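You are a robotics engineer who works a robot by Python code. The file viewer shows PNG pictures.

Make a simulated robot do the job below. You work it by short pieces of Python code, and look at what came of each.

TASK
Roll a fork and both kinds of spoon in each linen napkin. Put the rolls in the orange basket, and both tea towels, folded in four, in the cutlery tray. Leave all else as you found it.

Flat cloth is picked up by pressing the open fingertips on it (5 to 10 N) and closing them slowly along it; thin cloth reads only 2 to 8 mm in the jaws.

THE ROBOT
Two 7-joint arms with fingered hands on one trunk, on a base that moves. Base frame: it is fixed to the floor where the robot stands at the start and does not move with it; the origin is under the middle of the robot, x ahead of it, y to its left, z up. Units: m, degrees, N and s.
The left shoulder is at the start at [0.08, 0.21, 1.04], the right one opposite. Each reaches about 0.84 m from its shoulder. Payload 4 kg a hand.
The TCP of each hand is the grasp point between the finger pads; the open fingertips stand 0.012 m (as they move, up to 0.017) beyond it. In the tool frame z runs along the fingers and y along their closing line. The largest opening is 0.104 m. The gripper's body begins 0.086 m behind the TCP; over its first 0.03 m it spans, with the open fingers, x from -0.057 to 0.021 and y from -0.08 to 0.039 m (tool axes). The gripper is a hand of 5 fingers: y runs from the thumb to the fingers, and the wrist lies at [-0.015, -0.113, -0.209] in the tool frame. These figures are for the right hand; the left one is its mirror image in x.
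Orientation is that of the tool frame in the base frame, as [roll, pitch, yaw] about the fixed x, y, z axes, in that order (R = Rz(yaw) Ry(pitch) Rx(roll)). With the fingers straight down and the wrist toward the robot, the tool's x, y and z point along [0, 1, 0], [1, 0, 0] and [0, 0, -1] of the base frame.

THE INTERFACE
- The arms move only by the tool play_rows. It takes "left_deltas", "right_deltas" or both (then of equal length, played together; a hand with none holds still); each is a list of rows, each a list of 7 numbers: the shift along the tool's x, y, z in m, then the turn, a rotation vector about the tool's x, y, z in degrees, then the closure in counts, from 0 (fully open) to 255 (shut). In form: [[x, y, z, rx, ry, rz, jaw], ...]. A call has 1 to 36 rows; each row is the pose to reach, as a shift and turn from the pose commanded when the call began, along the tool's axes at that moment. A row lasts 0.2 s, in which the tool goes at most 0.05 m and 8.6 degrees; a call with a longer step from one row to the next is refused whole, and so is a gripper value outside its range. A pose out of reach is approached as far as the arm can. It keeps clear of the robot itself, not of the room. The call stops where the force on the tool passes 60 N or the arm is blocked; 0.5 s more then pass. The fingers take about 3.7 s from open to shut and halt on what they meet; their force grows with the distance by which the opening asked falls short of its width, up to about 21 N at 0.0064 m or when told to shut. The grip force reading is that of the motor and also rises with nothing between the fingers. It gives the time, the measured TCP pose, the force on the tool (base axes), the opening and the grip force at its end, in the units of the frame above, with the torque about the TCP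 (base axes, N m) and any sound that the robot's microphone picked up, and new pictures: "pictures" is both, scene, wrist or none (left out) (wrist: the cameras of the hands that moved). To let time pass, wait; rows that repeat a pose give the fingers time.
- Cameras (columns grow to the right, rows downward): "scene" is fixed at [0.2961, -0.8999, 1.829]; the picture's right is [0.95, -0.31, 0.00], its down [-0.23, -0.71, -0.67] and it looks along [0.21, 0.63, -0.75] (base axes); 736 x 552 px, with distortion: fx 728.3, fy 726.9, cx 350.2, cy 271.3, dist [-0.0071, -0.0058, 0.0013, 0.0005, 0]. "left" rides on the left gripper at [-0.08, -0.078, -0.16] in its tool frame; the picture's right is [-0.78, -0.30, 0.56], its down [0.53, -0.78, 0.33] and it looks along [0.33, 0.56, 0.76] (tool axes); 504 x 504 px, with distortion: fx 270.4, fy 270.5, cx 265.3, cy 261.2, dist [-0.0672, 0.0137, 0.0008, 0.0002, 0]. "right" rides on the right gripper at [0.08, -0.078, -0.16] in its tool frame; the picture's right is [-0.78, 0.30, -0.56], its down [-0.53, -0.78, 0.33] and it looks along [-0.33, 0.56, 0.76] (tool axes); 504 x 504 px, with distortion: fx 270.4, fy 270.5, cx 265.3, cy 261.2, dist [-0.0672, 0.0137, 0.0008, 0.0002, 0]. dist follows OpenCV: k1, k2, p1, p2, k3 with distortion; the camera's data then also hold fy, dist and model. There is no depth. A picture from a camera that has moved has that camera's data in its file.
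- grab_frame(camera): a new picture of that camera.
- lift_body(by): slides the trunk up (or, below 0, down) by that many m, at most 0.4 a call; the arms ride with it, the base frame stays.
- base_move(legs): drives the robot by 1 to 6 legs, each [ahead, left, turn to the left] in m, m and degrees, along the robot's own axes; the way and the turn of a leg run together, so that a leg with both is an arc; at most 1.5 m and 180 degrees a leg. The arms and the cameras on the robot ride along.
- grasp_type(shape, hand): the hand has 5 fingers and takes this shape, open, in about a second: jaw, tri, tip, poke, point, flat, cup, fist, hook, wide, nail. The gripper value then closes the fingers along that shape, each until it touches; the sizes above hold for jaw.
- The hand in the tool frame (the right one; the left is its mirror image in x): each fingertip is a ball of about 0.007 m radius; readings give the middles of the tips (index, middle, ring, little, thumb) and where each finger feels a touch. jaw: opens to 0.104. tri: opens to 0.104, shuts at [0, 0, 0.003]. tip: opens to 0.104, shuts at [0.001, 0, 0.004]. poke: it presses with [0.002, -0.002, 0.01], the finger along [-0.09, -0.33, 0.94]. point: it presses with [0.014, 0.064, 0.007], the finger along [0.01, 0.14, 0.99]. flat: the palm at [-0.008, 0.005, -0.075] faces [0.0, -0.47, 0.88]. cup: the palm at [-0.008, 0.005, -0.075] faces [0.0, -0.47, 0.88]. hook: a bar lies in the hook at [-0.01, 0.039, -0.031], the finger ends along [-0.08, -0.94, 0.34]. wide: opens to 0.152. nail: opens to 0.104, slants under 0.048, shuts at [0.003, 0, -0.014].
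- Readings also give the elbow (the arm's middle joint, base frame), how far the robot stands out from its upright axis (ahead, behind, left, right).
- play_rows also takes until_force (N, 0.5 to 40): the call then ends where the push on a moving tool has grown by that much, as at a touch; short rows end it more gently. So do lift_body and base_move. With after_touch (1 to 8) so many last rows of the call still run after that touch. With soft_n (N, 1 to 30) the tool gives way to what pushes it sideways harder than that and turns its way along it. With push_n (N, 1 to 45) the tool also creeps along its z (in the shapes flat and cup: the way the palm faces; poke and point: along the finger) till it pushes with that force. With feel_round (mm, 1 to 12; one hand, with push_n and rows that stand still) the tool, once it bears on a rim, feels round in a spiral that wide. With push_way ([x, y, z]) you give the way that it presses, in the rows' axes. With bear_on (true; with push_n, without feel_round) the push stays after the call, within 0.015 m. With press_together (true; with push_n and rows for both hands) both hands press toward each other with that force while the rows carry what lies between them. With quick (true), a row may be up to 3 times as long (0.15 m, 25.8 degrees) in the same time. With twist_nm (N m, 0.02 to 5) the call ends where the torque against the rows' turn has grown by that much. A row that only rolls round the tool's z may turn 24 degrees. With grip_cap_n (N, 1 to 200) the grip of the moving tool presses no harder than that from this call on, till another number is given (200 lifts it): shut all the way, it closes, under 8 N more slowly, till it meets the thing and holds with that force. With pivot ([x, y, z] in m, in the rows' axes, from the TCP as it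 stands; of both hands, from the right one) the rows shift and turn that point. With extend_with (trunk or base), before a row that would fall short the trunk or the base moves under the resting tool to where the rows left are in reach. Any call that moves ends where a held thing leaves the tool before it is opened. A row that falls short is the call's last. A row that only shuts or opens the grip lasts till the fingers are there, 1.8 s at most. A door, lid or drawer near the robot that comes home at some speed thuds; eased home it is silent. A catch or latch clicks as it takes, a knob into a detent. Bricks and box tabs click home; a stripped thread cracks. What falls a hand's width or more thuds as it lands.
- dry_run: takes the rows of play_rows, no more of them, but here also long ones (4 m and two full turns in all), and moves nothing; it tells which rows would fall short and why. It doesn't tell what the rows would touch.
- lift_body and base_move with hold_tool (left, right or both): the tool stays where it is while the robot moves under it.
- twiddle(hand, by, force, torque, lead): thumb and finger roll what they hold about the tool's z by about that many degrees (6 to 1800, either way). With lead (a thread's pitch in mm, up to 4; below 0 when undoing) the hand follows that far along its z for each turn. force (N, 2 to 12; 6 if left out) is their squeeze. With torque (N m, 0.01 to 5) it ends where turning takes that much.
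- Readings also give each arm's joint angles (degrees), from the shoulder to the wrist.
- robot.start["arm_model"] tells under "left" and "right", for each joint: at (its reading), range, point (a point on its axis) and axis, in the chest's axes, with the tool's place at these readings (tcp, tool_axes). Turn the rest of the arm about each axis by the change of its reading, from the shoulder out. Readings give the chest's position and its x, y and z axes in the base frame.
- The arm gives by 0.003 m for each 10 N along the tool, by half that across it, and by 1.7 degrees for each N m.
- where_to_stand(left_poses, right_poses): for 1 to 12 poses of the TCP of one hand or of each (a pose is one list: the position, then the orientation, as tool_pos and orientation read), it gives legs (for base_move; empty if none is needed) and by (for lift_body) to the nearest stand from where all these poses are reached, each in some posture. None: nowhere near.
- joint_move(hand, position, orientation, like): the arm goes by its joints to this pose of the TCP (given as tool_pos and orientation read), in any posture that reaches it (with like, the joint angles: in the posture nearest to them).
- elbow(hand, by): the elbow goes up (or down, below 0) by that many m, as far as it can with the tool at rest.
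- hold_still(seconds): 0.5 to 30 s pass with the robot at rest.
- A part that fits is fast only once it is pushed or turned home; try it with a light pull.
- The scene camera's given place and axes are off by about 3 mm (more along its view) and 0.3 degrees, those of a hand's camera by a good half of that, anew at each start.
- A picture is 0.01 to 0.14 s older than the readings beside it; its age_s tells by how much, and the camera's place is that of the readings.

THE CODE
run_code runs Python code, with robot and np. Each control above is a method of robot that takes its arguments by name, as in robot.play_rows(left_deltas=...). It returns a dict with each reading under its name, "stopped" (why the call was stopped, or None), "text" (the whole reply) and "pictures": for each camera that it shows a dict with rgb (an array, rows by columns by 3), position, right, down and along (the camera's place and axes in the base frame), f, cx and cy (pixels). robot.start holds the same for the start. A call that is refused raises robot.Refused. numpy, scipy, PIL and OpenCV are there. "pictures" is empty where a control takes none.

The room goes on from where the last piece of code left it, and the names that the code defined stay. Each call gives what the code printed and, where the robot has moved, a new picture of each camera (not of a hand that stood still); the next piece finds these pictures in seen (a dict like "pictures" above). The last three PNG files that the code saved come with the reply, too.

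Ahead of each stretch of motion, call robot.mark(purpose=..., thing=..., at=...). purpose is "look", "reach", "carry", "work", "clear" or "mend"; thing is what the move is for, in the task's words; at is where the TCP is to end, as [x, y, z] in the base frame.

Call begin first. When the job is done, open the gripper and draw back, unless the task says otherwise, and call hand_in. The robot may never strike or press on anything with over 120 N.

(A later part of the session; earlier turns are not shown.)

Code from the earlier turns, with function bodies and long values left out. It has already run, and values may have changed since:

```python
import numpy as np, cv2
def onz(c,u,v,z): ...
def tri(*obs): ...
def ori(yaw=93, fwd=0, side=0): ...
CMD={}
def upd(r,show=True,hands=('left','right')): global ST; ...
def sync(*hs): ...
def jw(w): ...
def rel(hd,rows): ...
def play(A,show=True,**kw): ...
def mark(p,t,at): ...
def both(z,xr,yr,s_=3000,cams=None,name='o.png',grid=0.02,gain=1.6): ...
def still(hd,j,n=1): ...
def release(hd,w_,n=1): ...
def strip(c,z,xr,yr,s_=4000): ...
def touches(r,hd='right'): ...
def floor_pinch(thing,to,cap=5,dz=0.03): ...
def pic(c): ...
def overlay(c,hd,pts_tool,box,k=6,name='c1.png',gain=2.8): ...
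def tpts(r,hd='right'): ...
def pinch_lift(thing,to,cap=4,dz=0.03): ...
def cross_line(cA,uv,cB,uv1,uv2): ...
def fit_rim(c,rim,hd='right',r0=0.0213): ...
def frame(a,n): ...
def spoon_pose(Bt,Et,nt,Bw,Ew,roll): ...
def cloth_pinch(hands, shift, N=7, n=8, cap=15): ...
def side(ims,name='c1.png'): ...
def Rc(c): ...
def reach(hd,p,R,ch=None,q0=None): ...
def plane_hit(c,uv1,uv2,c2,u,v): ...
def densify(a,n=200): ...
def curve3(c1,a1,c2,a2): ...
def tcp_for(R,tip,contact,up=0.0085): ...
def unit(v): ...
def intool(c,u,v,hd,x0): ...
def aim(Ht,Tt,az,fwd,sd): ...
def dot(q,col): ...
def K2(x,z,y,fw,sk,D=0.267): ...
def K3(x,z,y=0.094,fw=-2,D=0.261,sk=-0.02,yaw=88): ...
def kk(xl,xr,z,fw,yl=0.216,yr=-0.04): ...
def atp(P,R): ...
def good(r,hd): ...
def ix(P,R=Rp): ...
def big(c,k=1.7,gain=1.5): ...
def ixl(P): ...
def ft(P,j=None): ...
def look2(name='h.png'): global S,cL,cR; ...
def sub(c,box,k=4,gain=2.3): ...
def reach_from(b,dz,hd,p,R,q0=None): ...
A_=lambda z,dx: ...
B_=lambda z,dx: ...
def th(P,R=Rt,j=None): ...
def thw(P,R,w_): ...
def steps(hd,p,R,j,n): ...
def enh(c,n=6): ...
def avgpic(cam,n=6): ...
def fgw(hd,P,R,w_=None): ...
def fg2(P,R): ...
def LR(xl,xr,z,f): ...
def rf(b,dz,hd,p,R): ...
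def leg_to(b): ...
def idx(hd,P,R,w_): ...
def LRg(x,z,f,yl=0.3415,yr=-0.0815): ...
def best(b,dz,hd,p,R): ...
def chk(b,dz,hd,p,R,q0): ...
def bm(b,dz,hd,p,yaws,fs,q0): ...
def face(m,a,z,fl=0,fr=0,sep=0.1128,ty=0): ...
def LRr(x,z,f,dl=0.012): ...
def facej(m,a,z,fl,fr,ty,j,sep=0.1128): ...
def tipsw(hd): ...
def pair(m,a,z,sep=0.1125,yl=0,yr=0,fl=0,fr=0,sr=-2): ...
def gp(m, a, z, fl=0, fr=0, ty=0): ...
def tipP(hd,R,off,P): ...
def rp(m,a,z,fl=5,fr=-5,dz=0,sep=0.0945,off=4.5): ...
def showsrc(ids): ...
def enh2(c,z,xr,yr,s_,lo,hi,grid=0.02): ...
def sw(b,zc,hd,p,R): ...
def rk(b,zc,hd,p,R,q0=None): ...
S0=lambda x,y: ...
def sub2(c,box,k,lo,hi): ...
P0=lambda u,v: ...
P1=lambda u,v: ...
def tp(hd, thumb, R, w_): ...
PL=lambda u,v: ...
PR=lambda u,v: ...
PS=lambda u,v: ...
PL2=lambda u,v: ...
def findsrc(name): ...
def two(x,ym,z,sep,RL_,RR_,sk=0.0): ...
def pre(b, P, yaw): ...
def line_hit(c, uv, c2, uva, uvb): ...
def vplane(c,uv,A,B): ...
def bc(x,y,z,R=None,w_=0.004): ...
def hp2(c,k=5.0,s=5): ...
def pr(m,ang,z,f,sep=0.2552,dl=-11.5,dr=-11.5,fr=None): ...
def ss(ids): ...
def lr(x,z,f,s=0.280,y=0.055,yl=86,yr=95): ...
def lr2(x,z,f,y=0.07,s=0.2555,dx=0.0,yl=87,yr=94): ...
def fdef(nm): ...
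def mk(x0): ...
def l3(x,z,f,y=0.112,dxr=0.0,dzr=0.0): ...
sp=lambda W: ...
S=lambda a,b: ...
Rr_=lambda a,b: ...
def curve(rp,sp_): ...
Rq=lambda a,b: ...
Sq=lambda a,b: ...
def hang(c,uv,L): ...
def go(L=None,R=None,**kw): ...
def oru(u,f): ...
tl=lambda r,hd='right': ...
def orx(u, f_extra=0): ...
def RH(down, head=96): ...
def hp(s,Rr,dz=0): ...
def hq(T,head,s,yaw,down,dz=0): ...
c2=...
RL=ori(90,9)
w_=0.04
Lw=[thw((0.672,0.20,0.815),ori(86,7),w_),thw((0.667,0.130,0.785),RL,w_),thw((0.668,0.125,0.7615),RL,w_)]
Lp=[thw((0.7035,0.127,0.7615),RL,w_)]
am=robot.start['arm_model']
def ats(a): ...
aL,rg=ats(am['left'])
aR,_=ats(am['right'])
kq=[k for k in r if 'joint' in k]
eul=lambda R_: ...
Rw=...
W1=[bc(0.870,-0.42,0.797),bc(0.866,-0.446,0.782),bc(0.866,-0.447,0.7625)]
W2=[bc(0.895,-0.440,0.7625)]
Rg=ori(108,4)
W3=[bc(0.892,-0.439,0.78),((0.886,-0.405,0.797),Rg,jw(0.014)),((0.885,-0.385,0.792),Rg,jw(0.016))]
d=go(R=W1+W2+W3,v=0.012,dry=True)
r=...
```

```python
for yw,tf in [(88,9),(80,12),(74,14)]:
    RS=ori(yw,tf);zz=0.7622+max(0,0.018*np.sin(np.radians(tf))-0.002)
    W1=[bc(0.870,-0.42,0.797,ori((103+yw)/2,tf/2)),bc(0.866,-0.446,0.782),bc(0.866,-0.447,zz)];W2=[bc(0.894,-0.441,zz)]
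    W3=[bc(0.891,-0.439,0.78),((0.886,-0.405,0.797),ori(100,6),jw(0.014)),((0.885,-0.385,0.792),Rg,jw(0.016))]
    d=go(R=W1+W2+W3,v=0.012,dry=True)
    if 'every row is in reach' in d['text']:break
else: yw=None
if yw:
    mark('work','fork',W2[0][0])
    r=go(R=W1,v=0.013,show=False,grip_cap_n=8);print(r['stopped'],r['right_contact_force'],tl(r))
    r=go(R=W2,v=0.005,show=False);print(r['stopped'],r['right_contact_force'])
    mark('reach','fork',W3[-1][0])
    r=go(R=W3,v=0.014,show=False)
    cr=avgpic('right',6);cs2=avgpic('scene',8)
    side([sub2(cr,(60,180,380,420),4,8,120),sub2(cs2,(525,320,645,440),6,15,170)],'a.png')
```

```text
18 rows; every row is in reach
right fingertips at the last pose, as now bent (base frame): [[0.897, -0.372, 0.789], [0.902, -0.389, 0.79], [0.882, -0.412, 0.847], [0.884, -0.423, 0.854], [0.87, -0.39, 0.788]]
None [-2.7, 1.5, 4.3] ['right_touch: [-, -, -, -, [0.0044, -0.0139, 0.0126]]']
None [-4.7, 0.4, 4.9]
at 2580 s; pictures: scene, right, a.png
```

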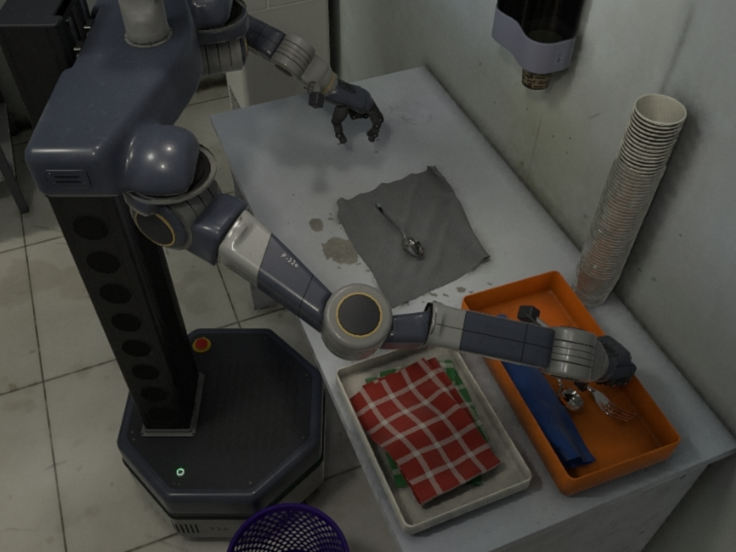

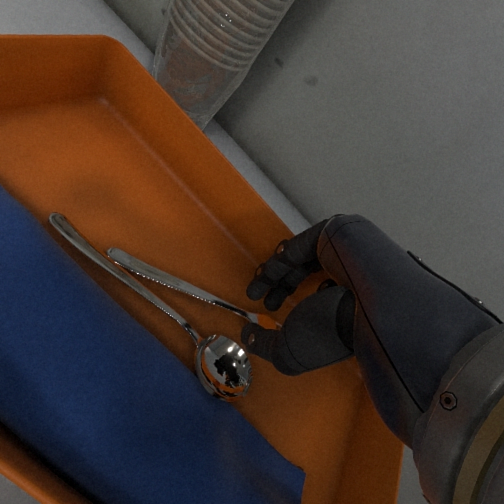

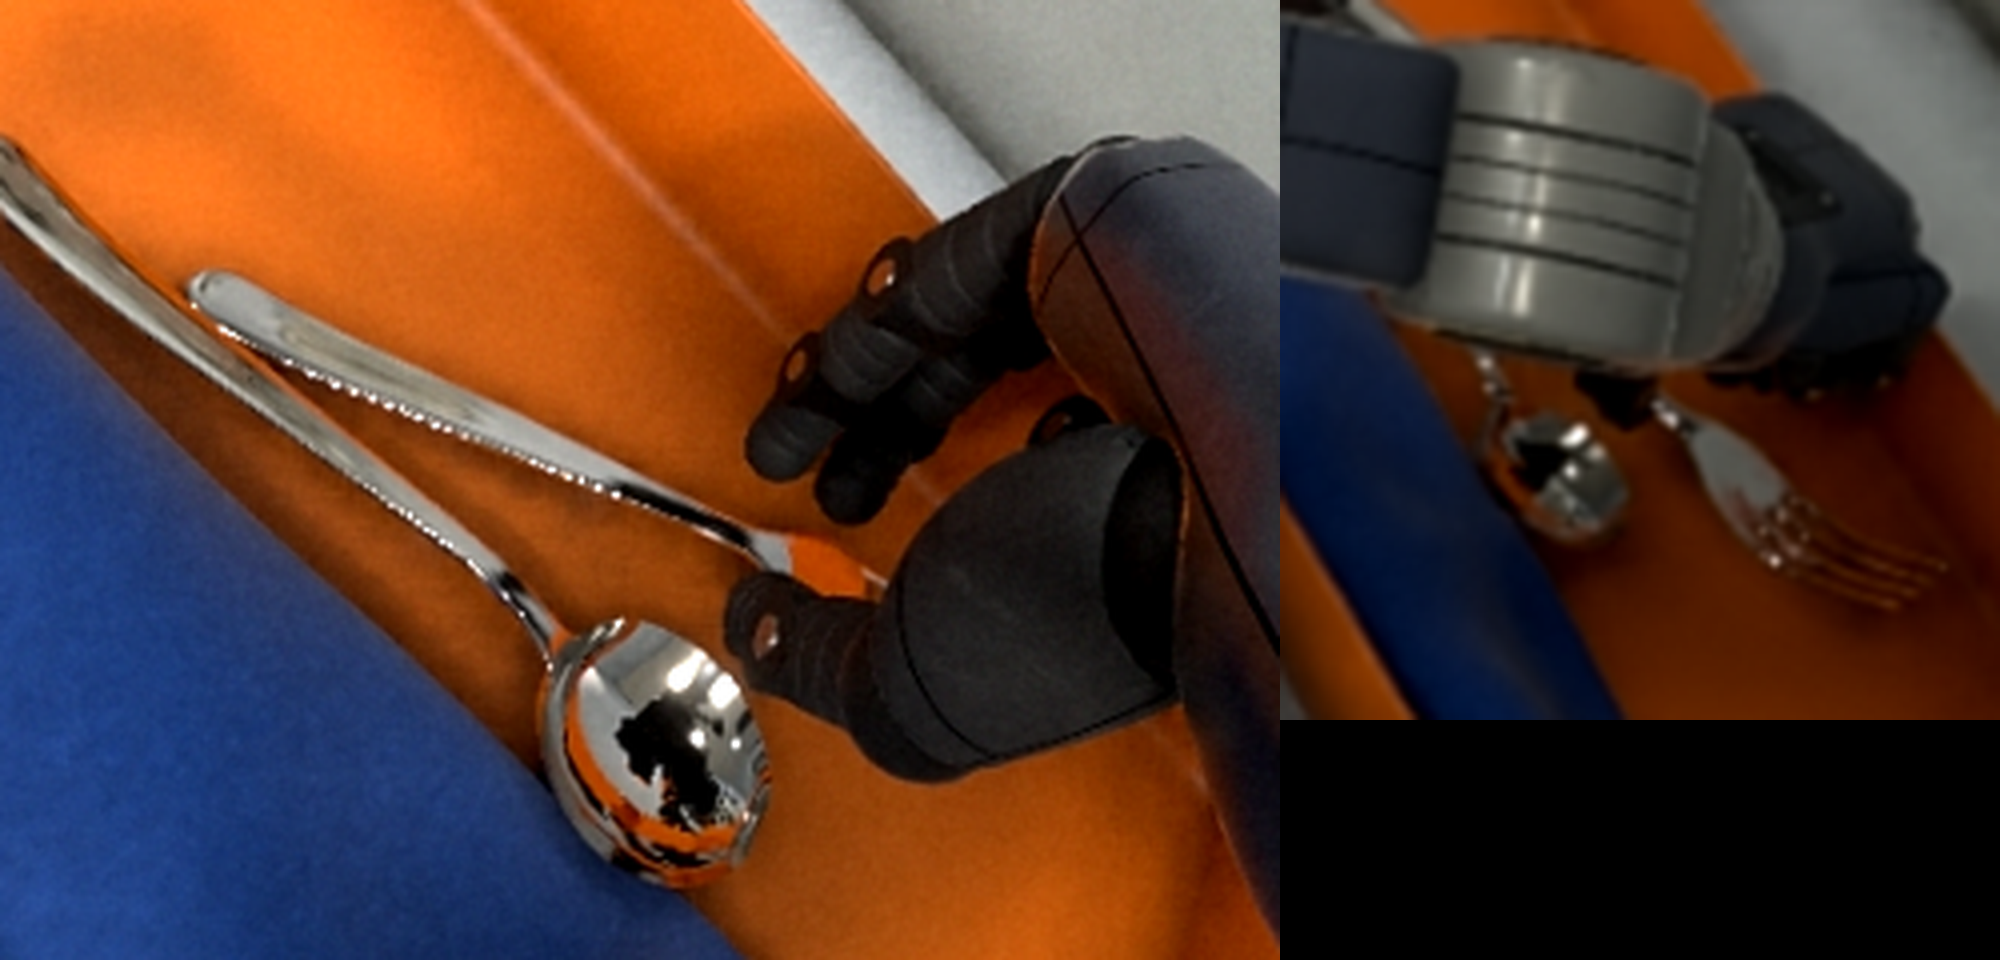

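```python
sync('right')
J,e=tri((cs2,592.2,390.8),(cr,248.75,316.25));N=onz(cr,222,304.2,0.764);E=onz(cr,111.25,252,0.757);print(J,e,N,E)
J=onz(cr,248.75,316.25,0.763)
u=(E-J)*[1,1,0];u/=np.linalg.norm(u);yaw=np.degrees(np.arctan2(u[1],u[0]));print(J,yaw)
g=N+u*(0.024-(N-J)@u);g[2]=0.7662;print(g)
Rg=ori(yaw,2,0)
W=[(g+[0,0,0.014],Rg,jw(0.014)),(g,Rg,jw(0.014))]
d=go(R=W,v=0.01,dry=True)
if 'every row is in reach' in d['text']:
    mark('reach','fork',g)
    r=go(R=W,v=0.008,show=False);print(r['right_contact_force'],tipsw('right'),tl(r))
    r=play({'right':[(g,Rg,j) for j in (236,250,255,255,255)]},grip_cap_n=8,show=False)
    print(r['right_fingertips'],tl(r))
    if touches(r)>=3:
        mark('carry','fork',[0.712,0.07,0.768])
        r=play({'right':[(g+[-0.0006*i,0,0.004*i],Rg,255) for i in range(1,8)]},show=False)
        print(r['stopped'],r['right_fingertips'],tl(r))
    cr=avgpic('right',5);cs2=avgpic('scene',4)
    side([sub2(cr,(60,180,380,420),4,8,120),sub2(cs2,(525,320,645,440),6,15,170)],'a.png')
```

```text
[ 0.8949 -0.3894  0.7618] [0.0002, 0.0002] [ 0.88284616 -0.36568432  0.764     ] [ 0.85118439 -0.28495538  0.757     ]
[ 0.89387505 -0.38905029  0.763     ] 112.29916403655156
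[ 0.88353044 -0.36735284  0.7662    ]
6 rows; every row is in reach
right fingertips at the last pose, as now bent (base frame): [[0.895, -0.354, 0.763], [0.901, -0.37, 0.763], [0.885, -0.394, 0.822], [0.888, -0.405, 0.828], [0.869, -0.373, 0.763]]
[-1.4, 1.2, -0.5] [[0.8946, -0.3543, 0.7642], [0.9008, -0.3701, 0.7645], [0.8699, -0.3727, 0.7635]] ['right_touch: [-, -, -, -, [0.0028, -0.0181, 0.0117]]']
[[0.0089, 0.0086, 0.0027], [-0.0085, 0.0091, 0.0027], [-0.025, -0.0056, -0.0641], [-0.0371, -0.0053, -0.0691], [0.0, -0.0085, 0.0015]] ['right_touch: [[0.0088, 0.0049, 0.0035], [-0.0093, 0.0039, 0.0029], -, -, [0.0013, -0.0023, 0.0033]]']
None [[0.0089, 0.0086, 0.0027], [-0.0085, 0.0091, 0.0027], [-0.0251, -0.0044, -0.066], [-0.0369, -0.0061, -0.0713], [0.0, -0.0085, 0.0015]] ['right_touch: [[0.009, 0.0032, 0.0027], [-0.0087, 0.0042, 0.0032], -, -, [0.0007, -0.0031, 0.0027]]']
at 2585 s; pictures: scene, right, a.png
```

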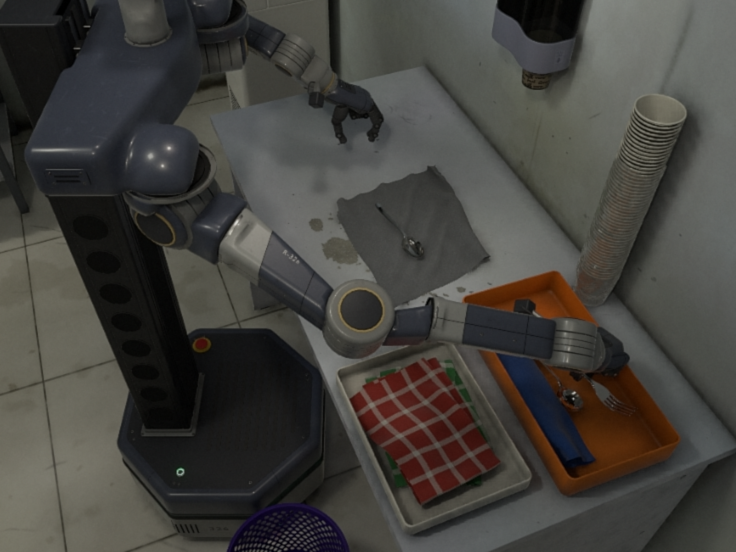

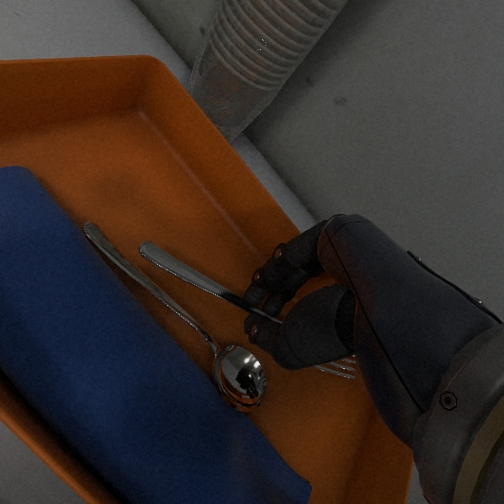

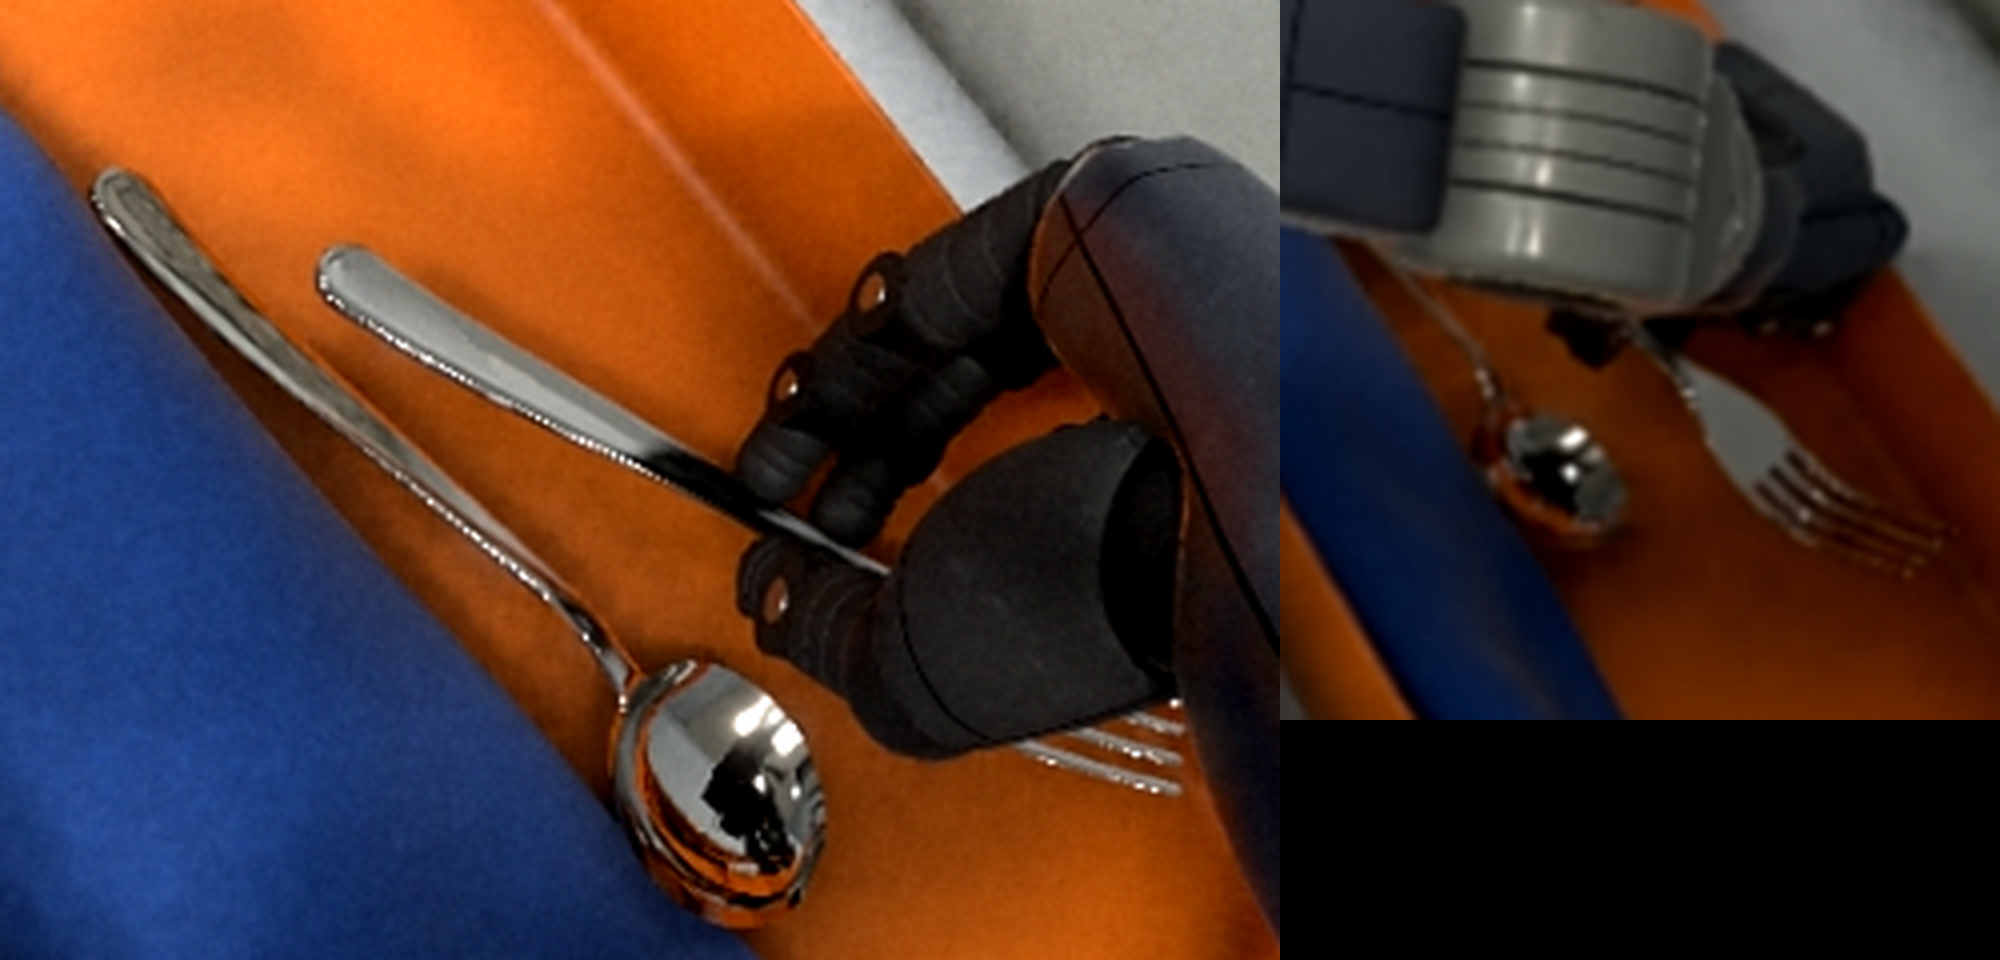

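```python
sync('right');p,R=CMD['right']
R2=ori(103,2,0);g=np.array([0.7405,0.086,0.7715])
W=[(np.array([0.872,-0.355,0.835]),R,255),((0.83,-0.27,0.858),ori(108,3),255),((0.765,-0.08,0.852),R2,255),((0.744,0.06,0.81),R2,255),(g+[0,-0.002,0.012],R2,255),(g,R2,255)]
d=go(R=W,v=0.03,dry=True)
if 'every row is in reach' in d['text']:
    mark('carry','fork',g)
    r=go(R=W,v=0.017,show=False);print(r['stopped'],tl(r),r['right_contact_force'])
    if not r['stopped']:
        mark('clear','fork',[0.75,0.03,0.835])
        r=play({'right':[(g+[0.002,0,0],R2,jw(0.008)),(g+[0.004,0.001,0],R2,jw(0.013))]},show=False)
        r=go(R=[(g+[0.005,0.002,0.028],R2,jw(0.014)),((0.745,0.02,0.835),ori(100,2),jw(0.016))],v=0.016,show=False)
    cr=avgpic('right',5);cl=avgpic('left',4)
    side([enh2(cr,0.759,(0.60,0.88),(-0.12,0.26),2600,15,150),big(cr,1.5,1.6)],'a.png')
```

```text
20 rows; every row is in reach
right fingertips at the last pose, as now bent (base frame): [[0.746, 0.097, 0.769], [0.75, 0.08, 0.769], [0.739, 0.06, 0.838], [0.739, 0.048, 0.843], [0.731, 0.084, 0.77]]
stopped in row 32 (right hand): the held thing left the tool; the commanded pose is now the measured one [] [-0.9, -0.4, -0.8]
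at 2591 s; pictures: scene, right, a.png
```

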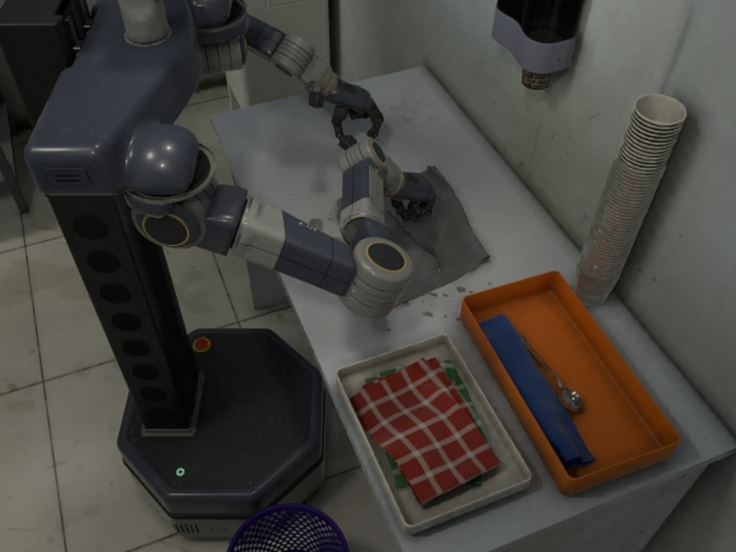

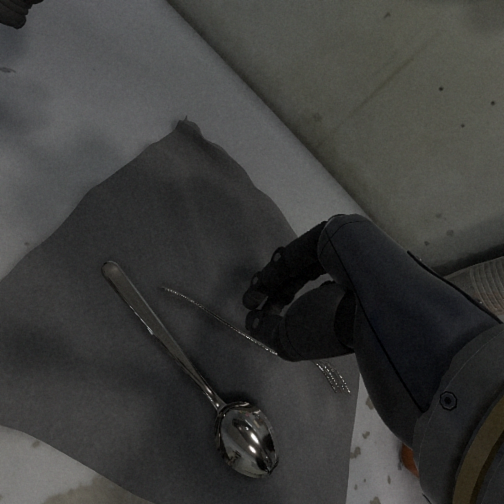

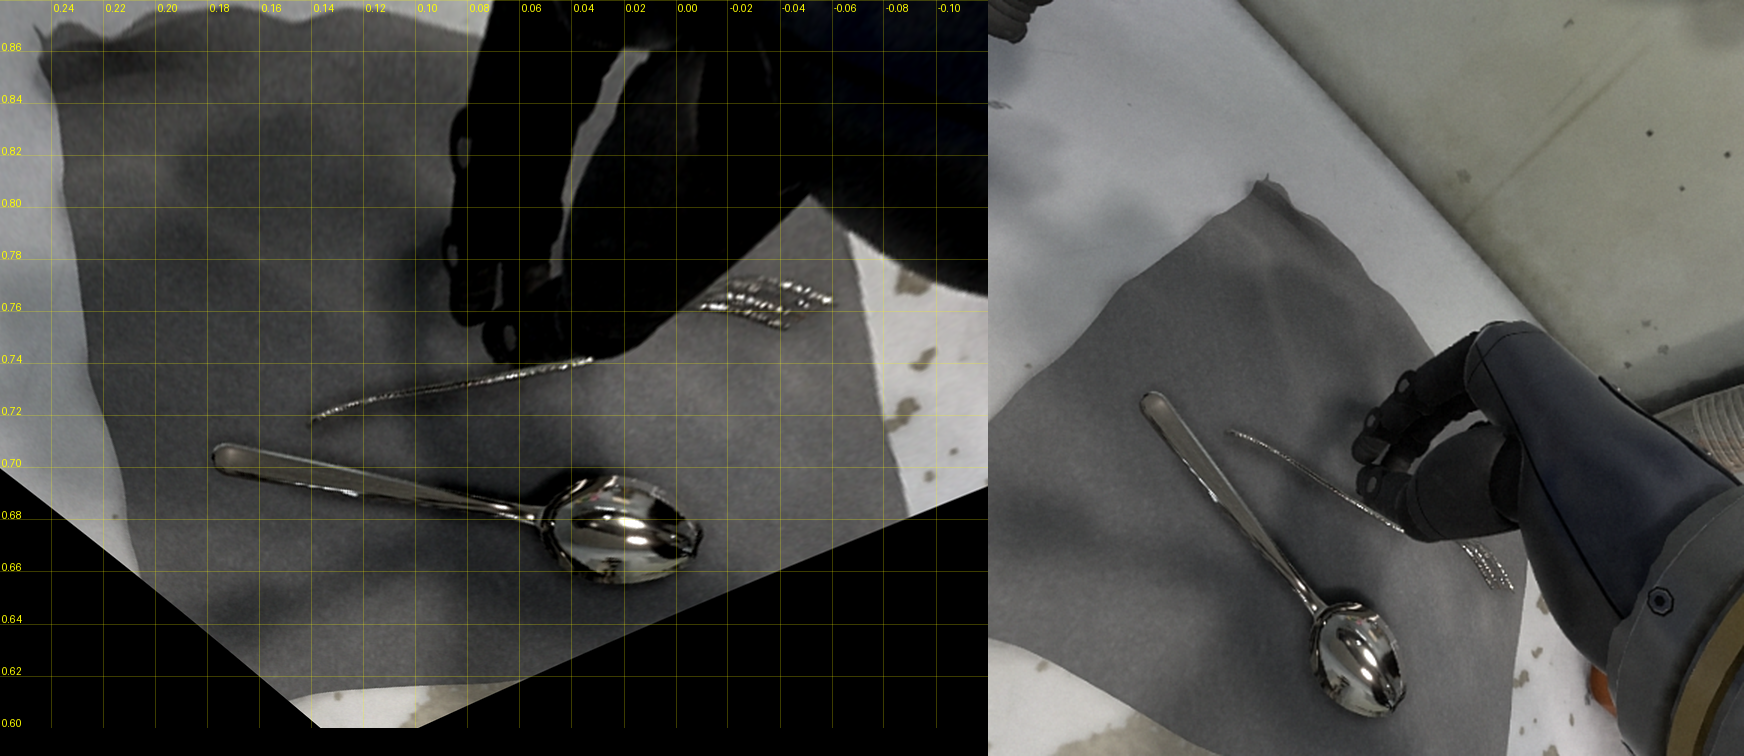

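```python
sync();print(CMD['right'][0])
p,R=CMD['right']
mark('mend','fork',[0.765,-0.085,0.80])
r=go(R=[(p+[0.002,-0.005,0.025],R,jw(0.012)),((0.762,-0.06,0.825),ori(100,2),jw(0.02)),((0.765,-0.088,0.805),ori(100,2),jw(0.025))],v=0.018,show=False)
cr=avgpic('right',8);cs=avgpic('scene',8)
side([enh2(cr,0.759,(0.62,0.84),(-0.11,0.22),3000,15,150),sub2(cs,(365,190,465,290),8,15,170)],'a.png')
side([sub2(cr,(40,180,300,400),5,15,140)],'b.png')
```

```text
[0.7396 0.0791 0.7939]
at 2594 s; pictures: scene, right, a.png, b.png
```

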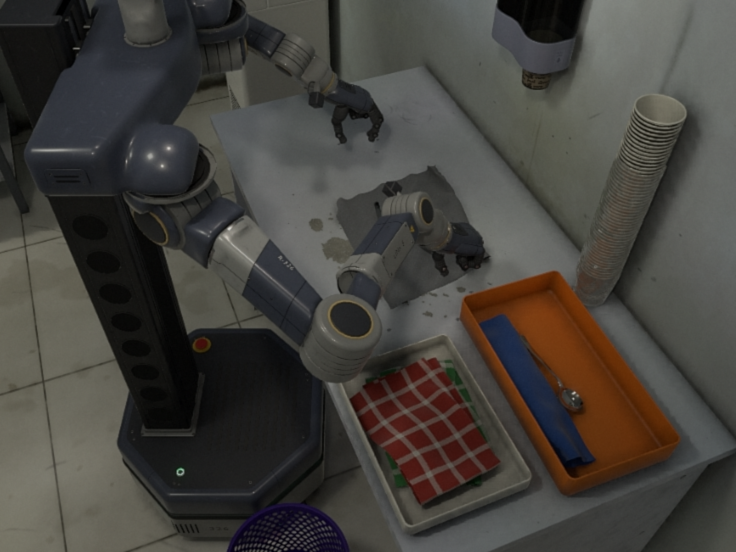

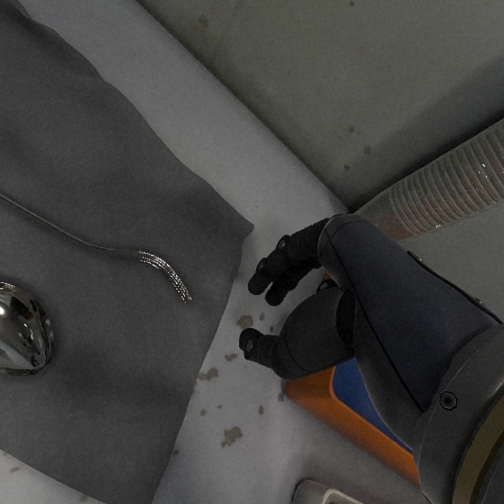

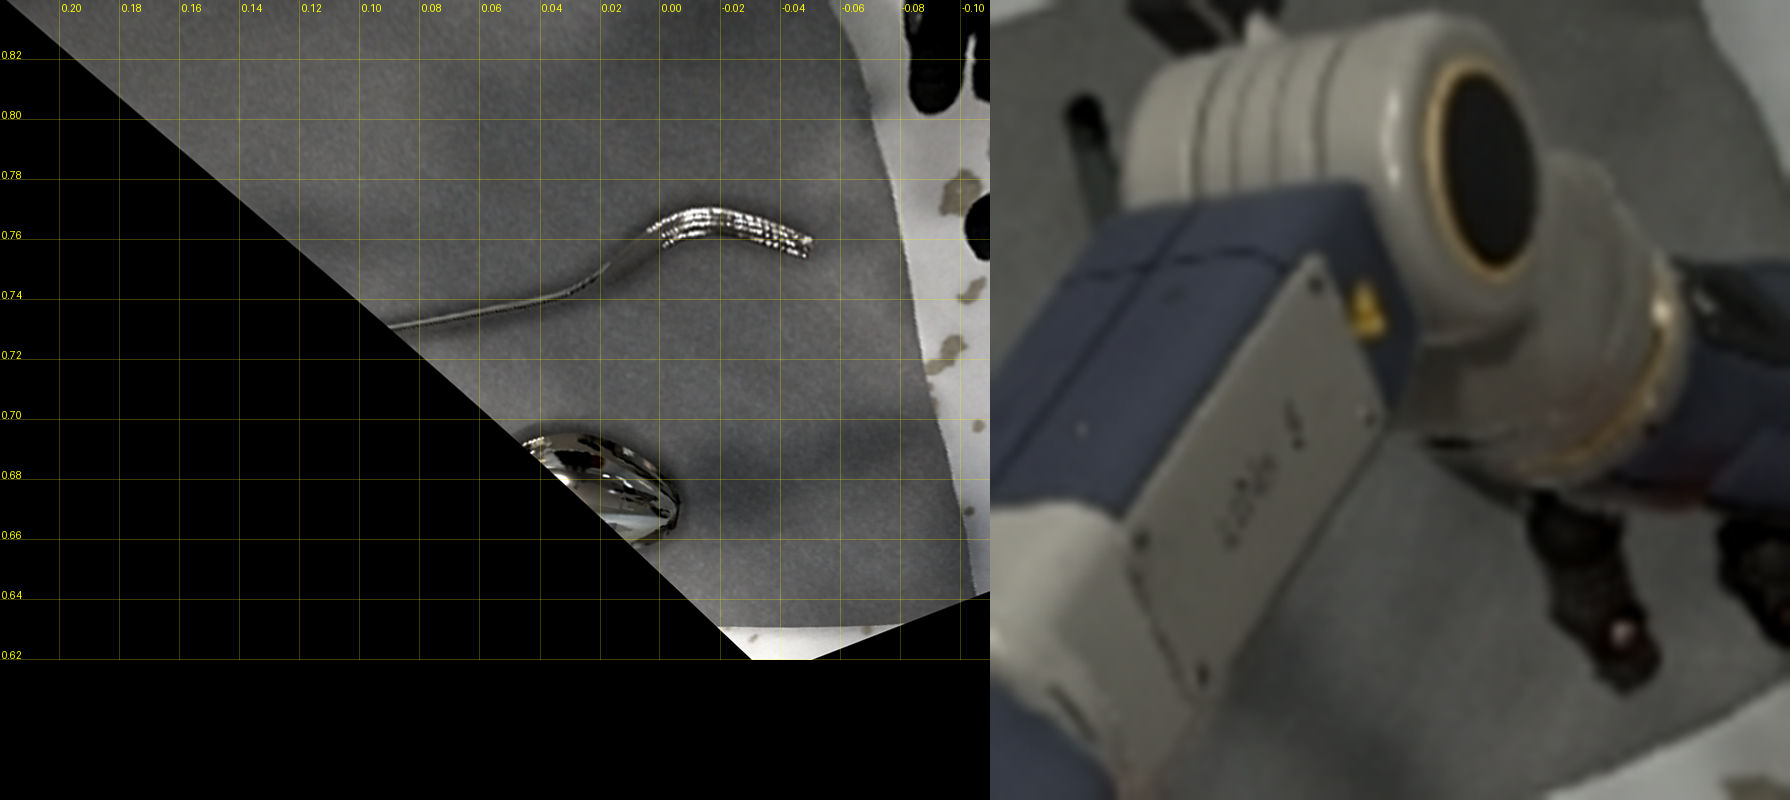

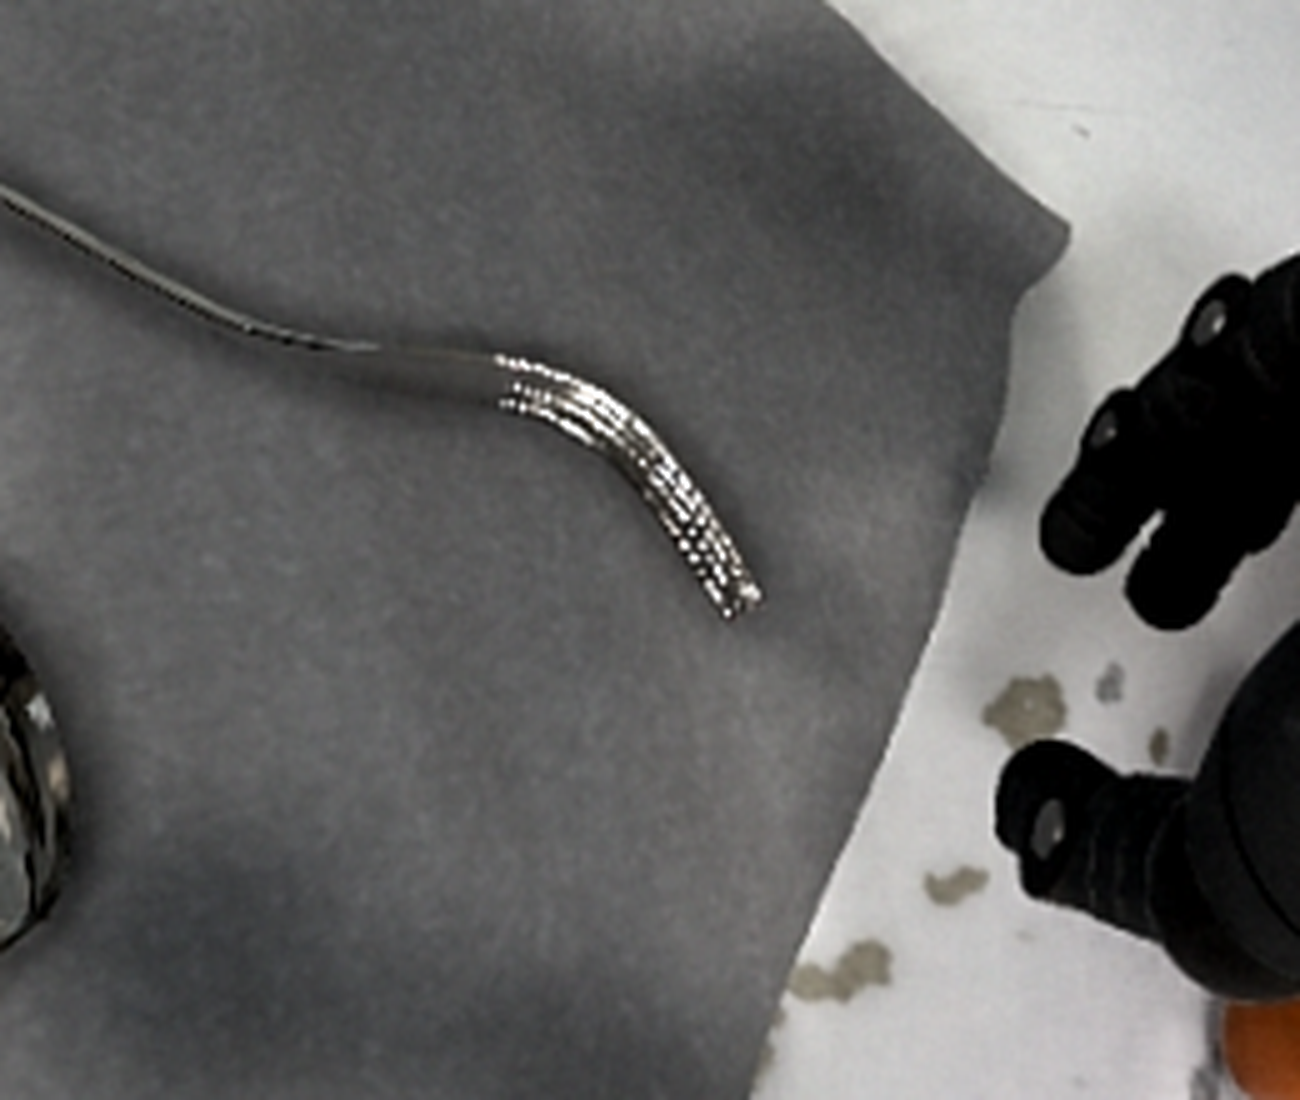

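```python
sync('right')
Rg=ori(101,1,0);g=np.array([0.7365,0.058,0.7648])
R2=ori(100,-32,0);g2=np.array([0.7255,0.089,0.7725])
W=[((0.755,-0.03,0.815),Rg,jw(0.02)),(g+[0,-0.008,0.03],Rg,jw(0.016)),(g,Rg,jw(0.016))]
W2=[(g+[0,0.003,0.012],Rg,255),(g2+[0.003,-0.008,0.007],ori(100,-18),255),(g2,R2,255)]
d=go(R=W+W2,v=0.02,dry=True)
if 'every row is in reach' in d['text']:
    mark('mend','fork',g)
    r=go(R=W,v=0.014,show=False);print(r['right_contact_force'],tl(r))
    c1=avgpic('right',2)
    r=play({'right':[(g,Rg,j) for j in (230,245,255,255,255)]},grip_cap_n=9,show=False)
    print(r['right_fingertips'],tl(r))
    if touches(r)>=3:
        mark('carry','fork',g2)
        r=go(R=W2,v=0.005,w=4,show=False);print(r['stopped'],tl(r))
        if not r['stopped']:
            mark('clear','fork',[0.69,0.05,0.80])
            r=play({'right':[(g2+[0.001,0,0.001],R2,jw(0.007)),(g2+[0.003,0,0.004],R2,jw(0.016))]},show=False)
            r=go(R=[(g2+[0.004,0,0.03],ori(98,-22),jw(0.018)),((0.70,0.055,0.815),ori(86,-5),jw(0.016)),((0.683,0.045,0.80),ori(80,1),jw(0.016))],v=0.014,show=False)
    cr=avgpic('right',6);cl=avgpic('left',4)
    side([enh2(cr,0.760,(0.62,0.84),(-0.11,0.22),3000,15,150),sub2(cr,(60,180,380,420),3,15,140)],'a.png')
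    side([sub2(c1,(120,200,380,420),3,15,140)],'b.png')
```

```text
18 rows; every row is in reach
right fingertips at the last pose, as now bent (base frame): [[0.737, 0.1, 0.759], [0.741, 0.083, 0.759], [0.753, 0.068, 0.824], [0.756, 0.058, 0.83], [0.707, 0.086, 0.781]]
[0.0, 1.4, -1.2] []
[[0.0078, 0.007, 0.0028], [-0.0086, 0.0084, 0.0016], [-0.0244, -0.0065, -0.0645], [-0.0377, -0.0057, -0.0695], [0.0002, -0.0059, 0.0012]] ['right_touch: [[0.0076, 0.0017, 0.0045], [-0.0092, 0.002, 0.0034], -, -, [0.0011, 0.0001, 0.0025]]']
stopped in row 5 (right hand): the held thing left the tool; the commanded pose is now the measured one []
at 2602 s; pictures: scene, right, a.png, b.png
```

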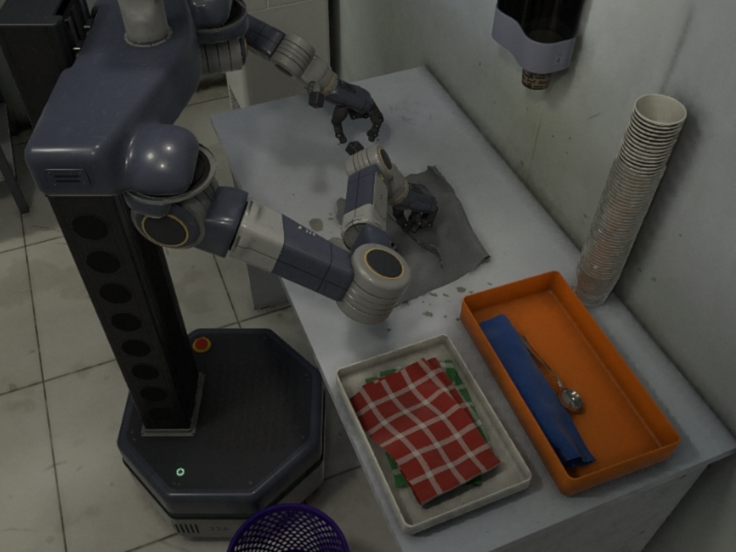

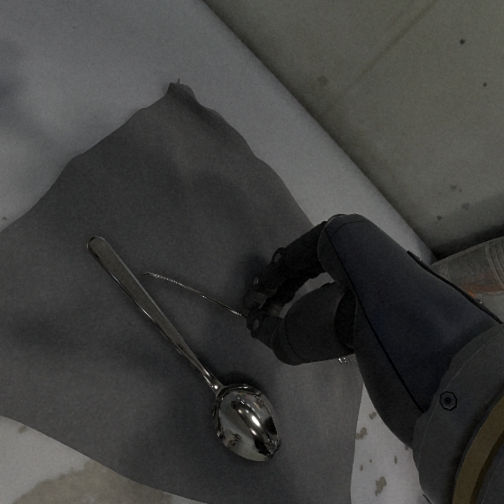

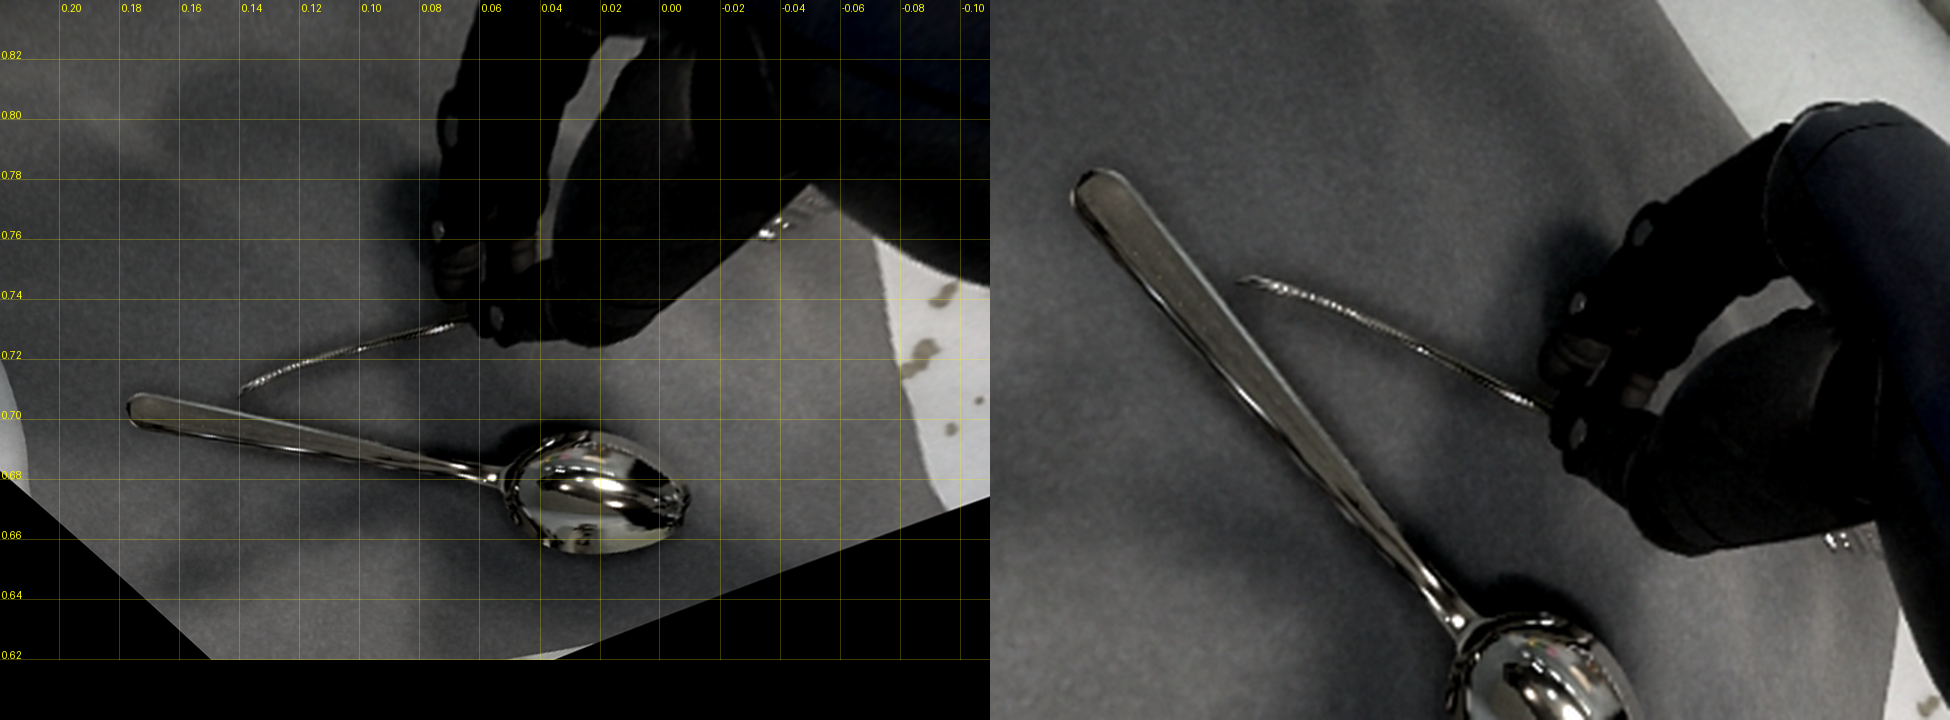

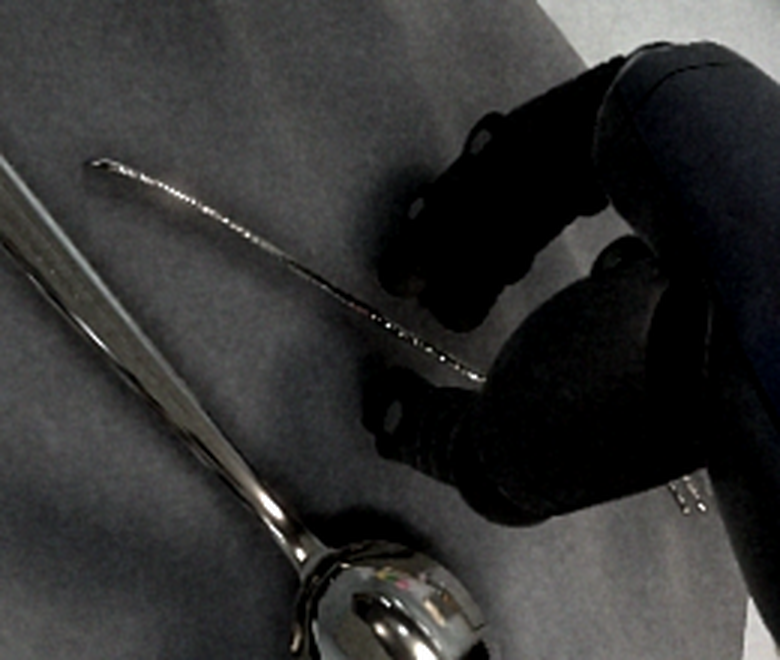

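```python
sync('right');p,R=CMD['right'];print(p)
Rg=ori(117,1,0);g=np.array([0.7535,0.013,0.7662])
R2=ori(111,-32,0);g2=np.array([0.7345,0.045,0.7735])
W=[(p+[0,0,0.02],R,jw(0.012)),(g+[-0.003,0.008,0.034],Rg,jw(0.024)),(g+[0,0,0.02],Rg,jw(0.024)),(g,Rg,jw(0.024))]
W2=[(g+[0,0.003,0.012],Rg,255),(g2+[0.005,-0.008,0.007],ori(113,-18),255),(g2,R2,255)]
d=go(R=W+W2,v=0.02,dry=True)
if 'every row is in reach' in d['text']:
    mark('mend','fork',g)
    r=go(R=W,v=0.009,show=False);print(r['right_contact_force'],tl(r))
    c1=avgpic('right',2)
    r=play({'right':[(g,Rg,j) for j in (215,232,248,255,255,255)]},grip_cap_n=10,show=False)
    print(r['right_fingertips'],tl(r))
    if touches(r)>=2:
        mark('carry','fork',g2)
        r=go(R=W2,v=0.005,w=4,show=False);print(r['stopped'],tl(r))
        if not r['stopped']:
            c2=avgpic('right',2)
            mark('clear','fork',[0.69,0.05,0.80])
            r=play({'right':[(g2+[0.001,0,0.001],R2,jw(0.008)),(g2+[0.005,0,0.005],R2,jw(0.02)),(g2+[0.007,0,0.010],R2,jw(0.03))]},show=False)
            r=go(R=[(g2+[0.008,0,0.035],ori(105,-22),jw(0.03)),((0.70,0.05,0.82),ori(88,-5),jw(0.02)),((0.683,0.045,0.80),ori(80,1),jw(0.016))],v=0.014,show=False)
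    cr=avgpic('right',6)
    side([enh2(cr,0.760,(0.62,0.84),(-0.11,0.22),3000,15,150),sub2(cr,(60,130,380,420),3,15,140)],'a.png')
    side([sub2(c1,(120,200,380,420),3,15,140),sub2(c2,(120,200,380,420),3,15,140)],'b.png')
```

```text
[0.736  0.064  0.7776]
16 rows; every row is in reach
right fingertips at the last pose, as now bent (base frame): [[0.734, 0.054, 0.767], [0.741, 0.037, 0.766], [0.766, 0.03, 0.826], [0.771, 0.02, 0.832], [0.727, 0.041, 0.775]]
[-1.1, 0.3, 0.0] []
[[0.0085, 0.0077, 0.0029], [-0.0085, 0.0076, 0.0032], [-0.0244, -0.0057, -0.0634], [-0.0375, -0.0061, -0.0702], [-0.0005, -0.0061, 0.0009]] ['right_touch: [[0.009, 0.0023, 0.0032], [-0.009, 0.003, 0.0031], -, -, [0.0005, -0.0014, 0.0015]]']
None ['right_touch: [[0.0072, 0.0027, 0.0029], [-0.0108, 0.0036, 0.0029], -, -, [0.0, -0.0011, 0.0025]]']
at 2616 s; pictures: scene, right, a.png, b.png
```

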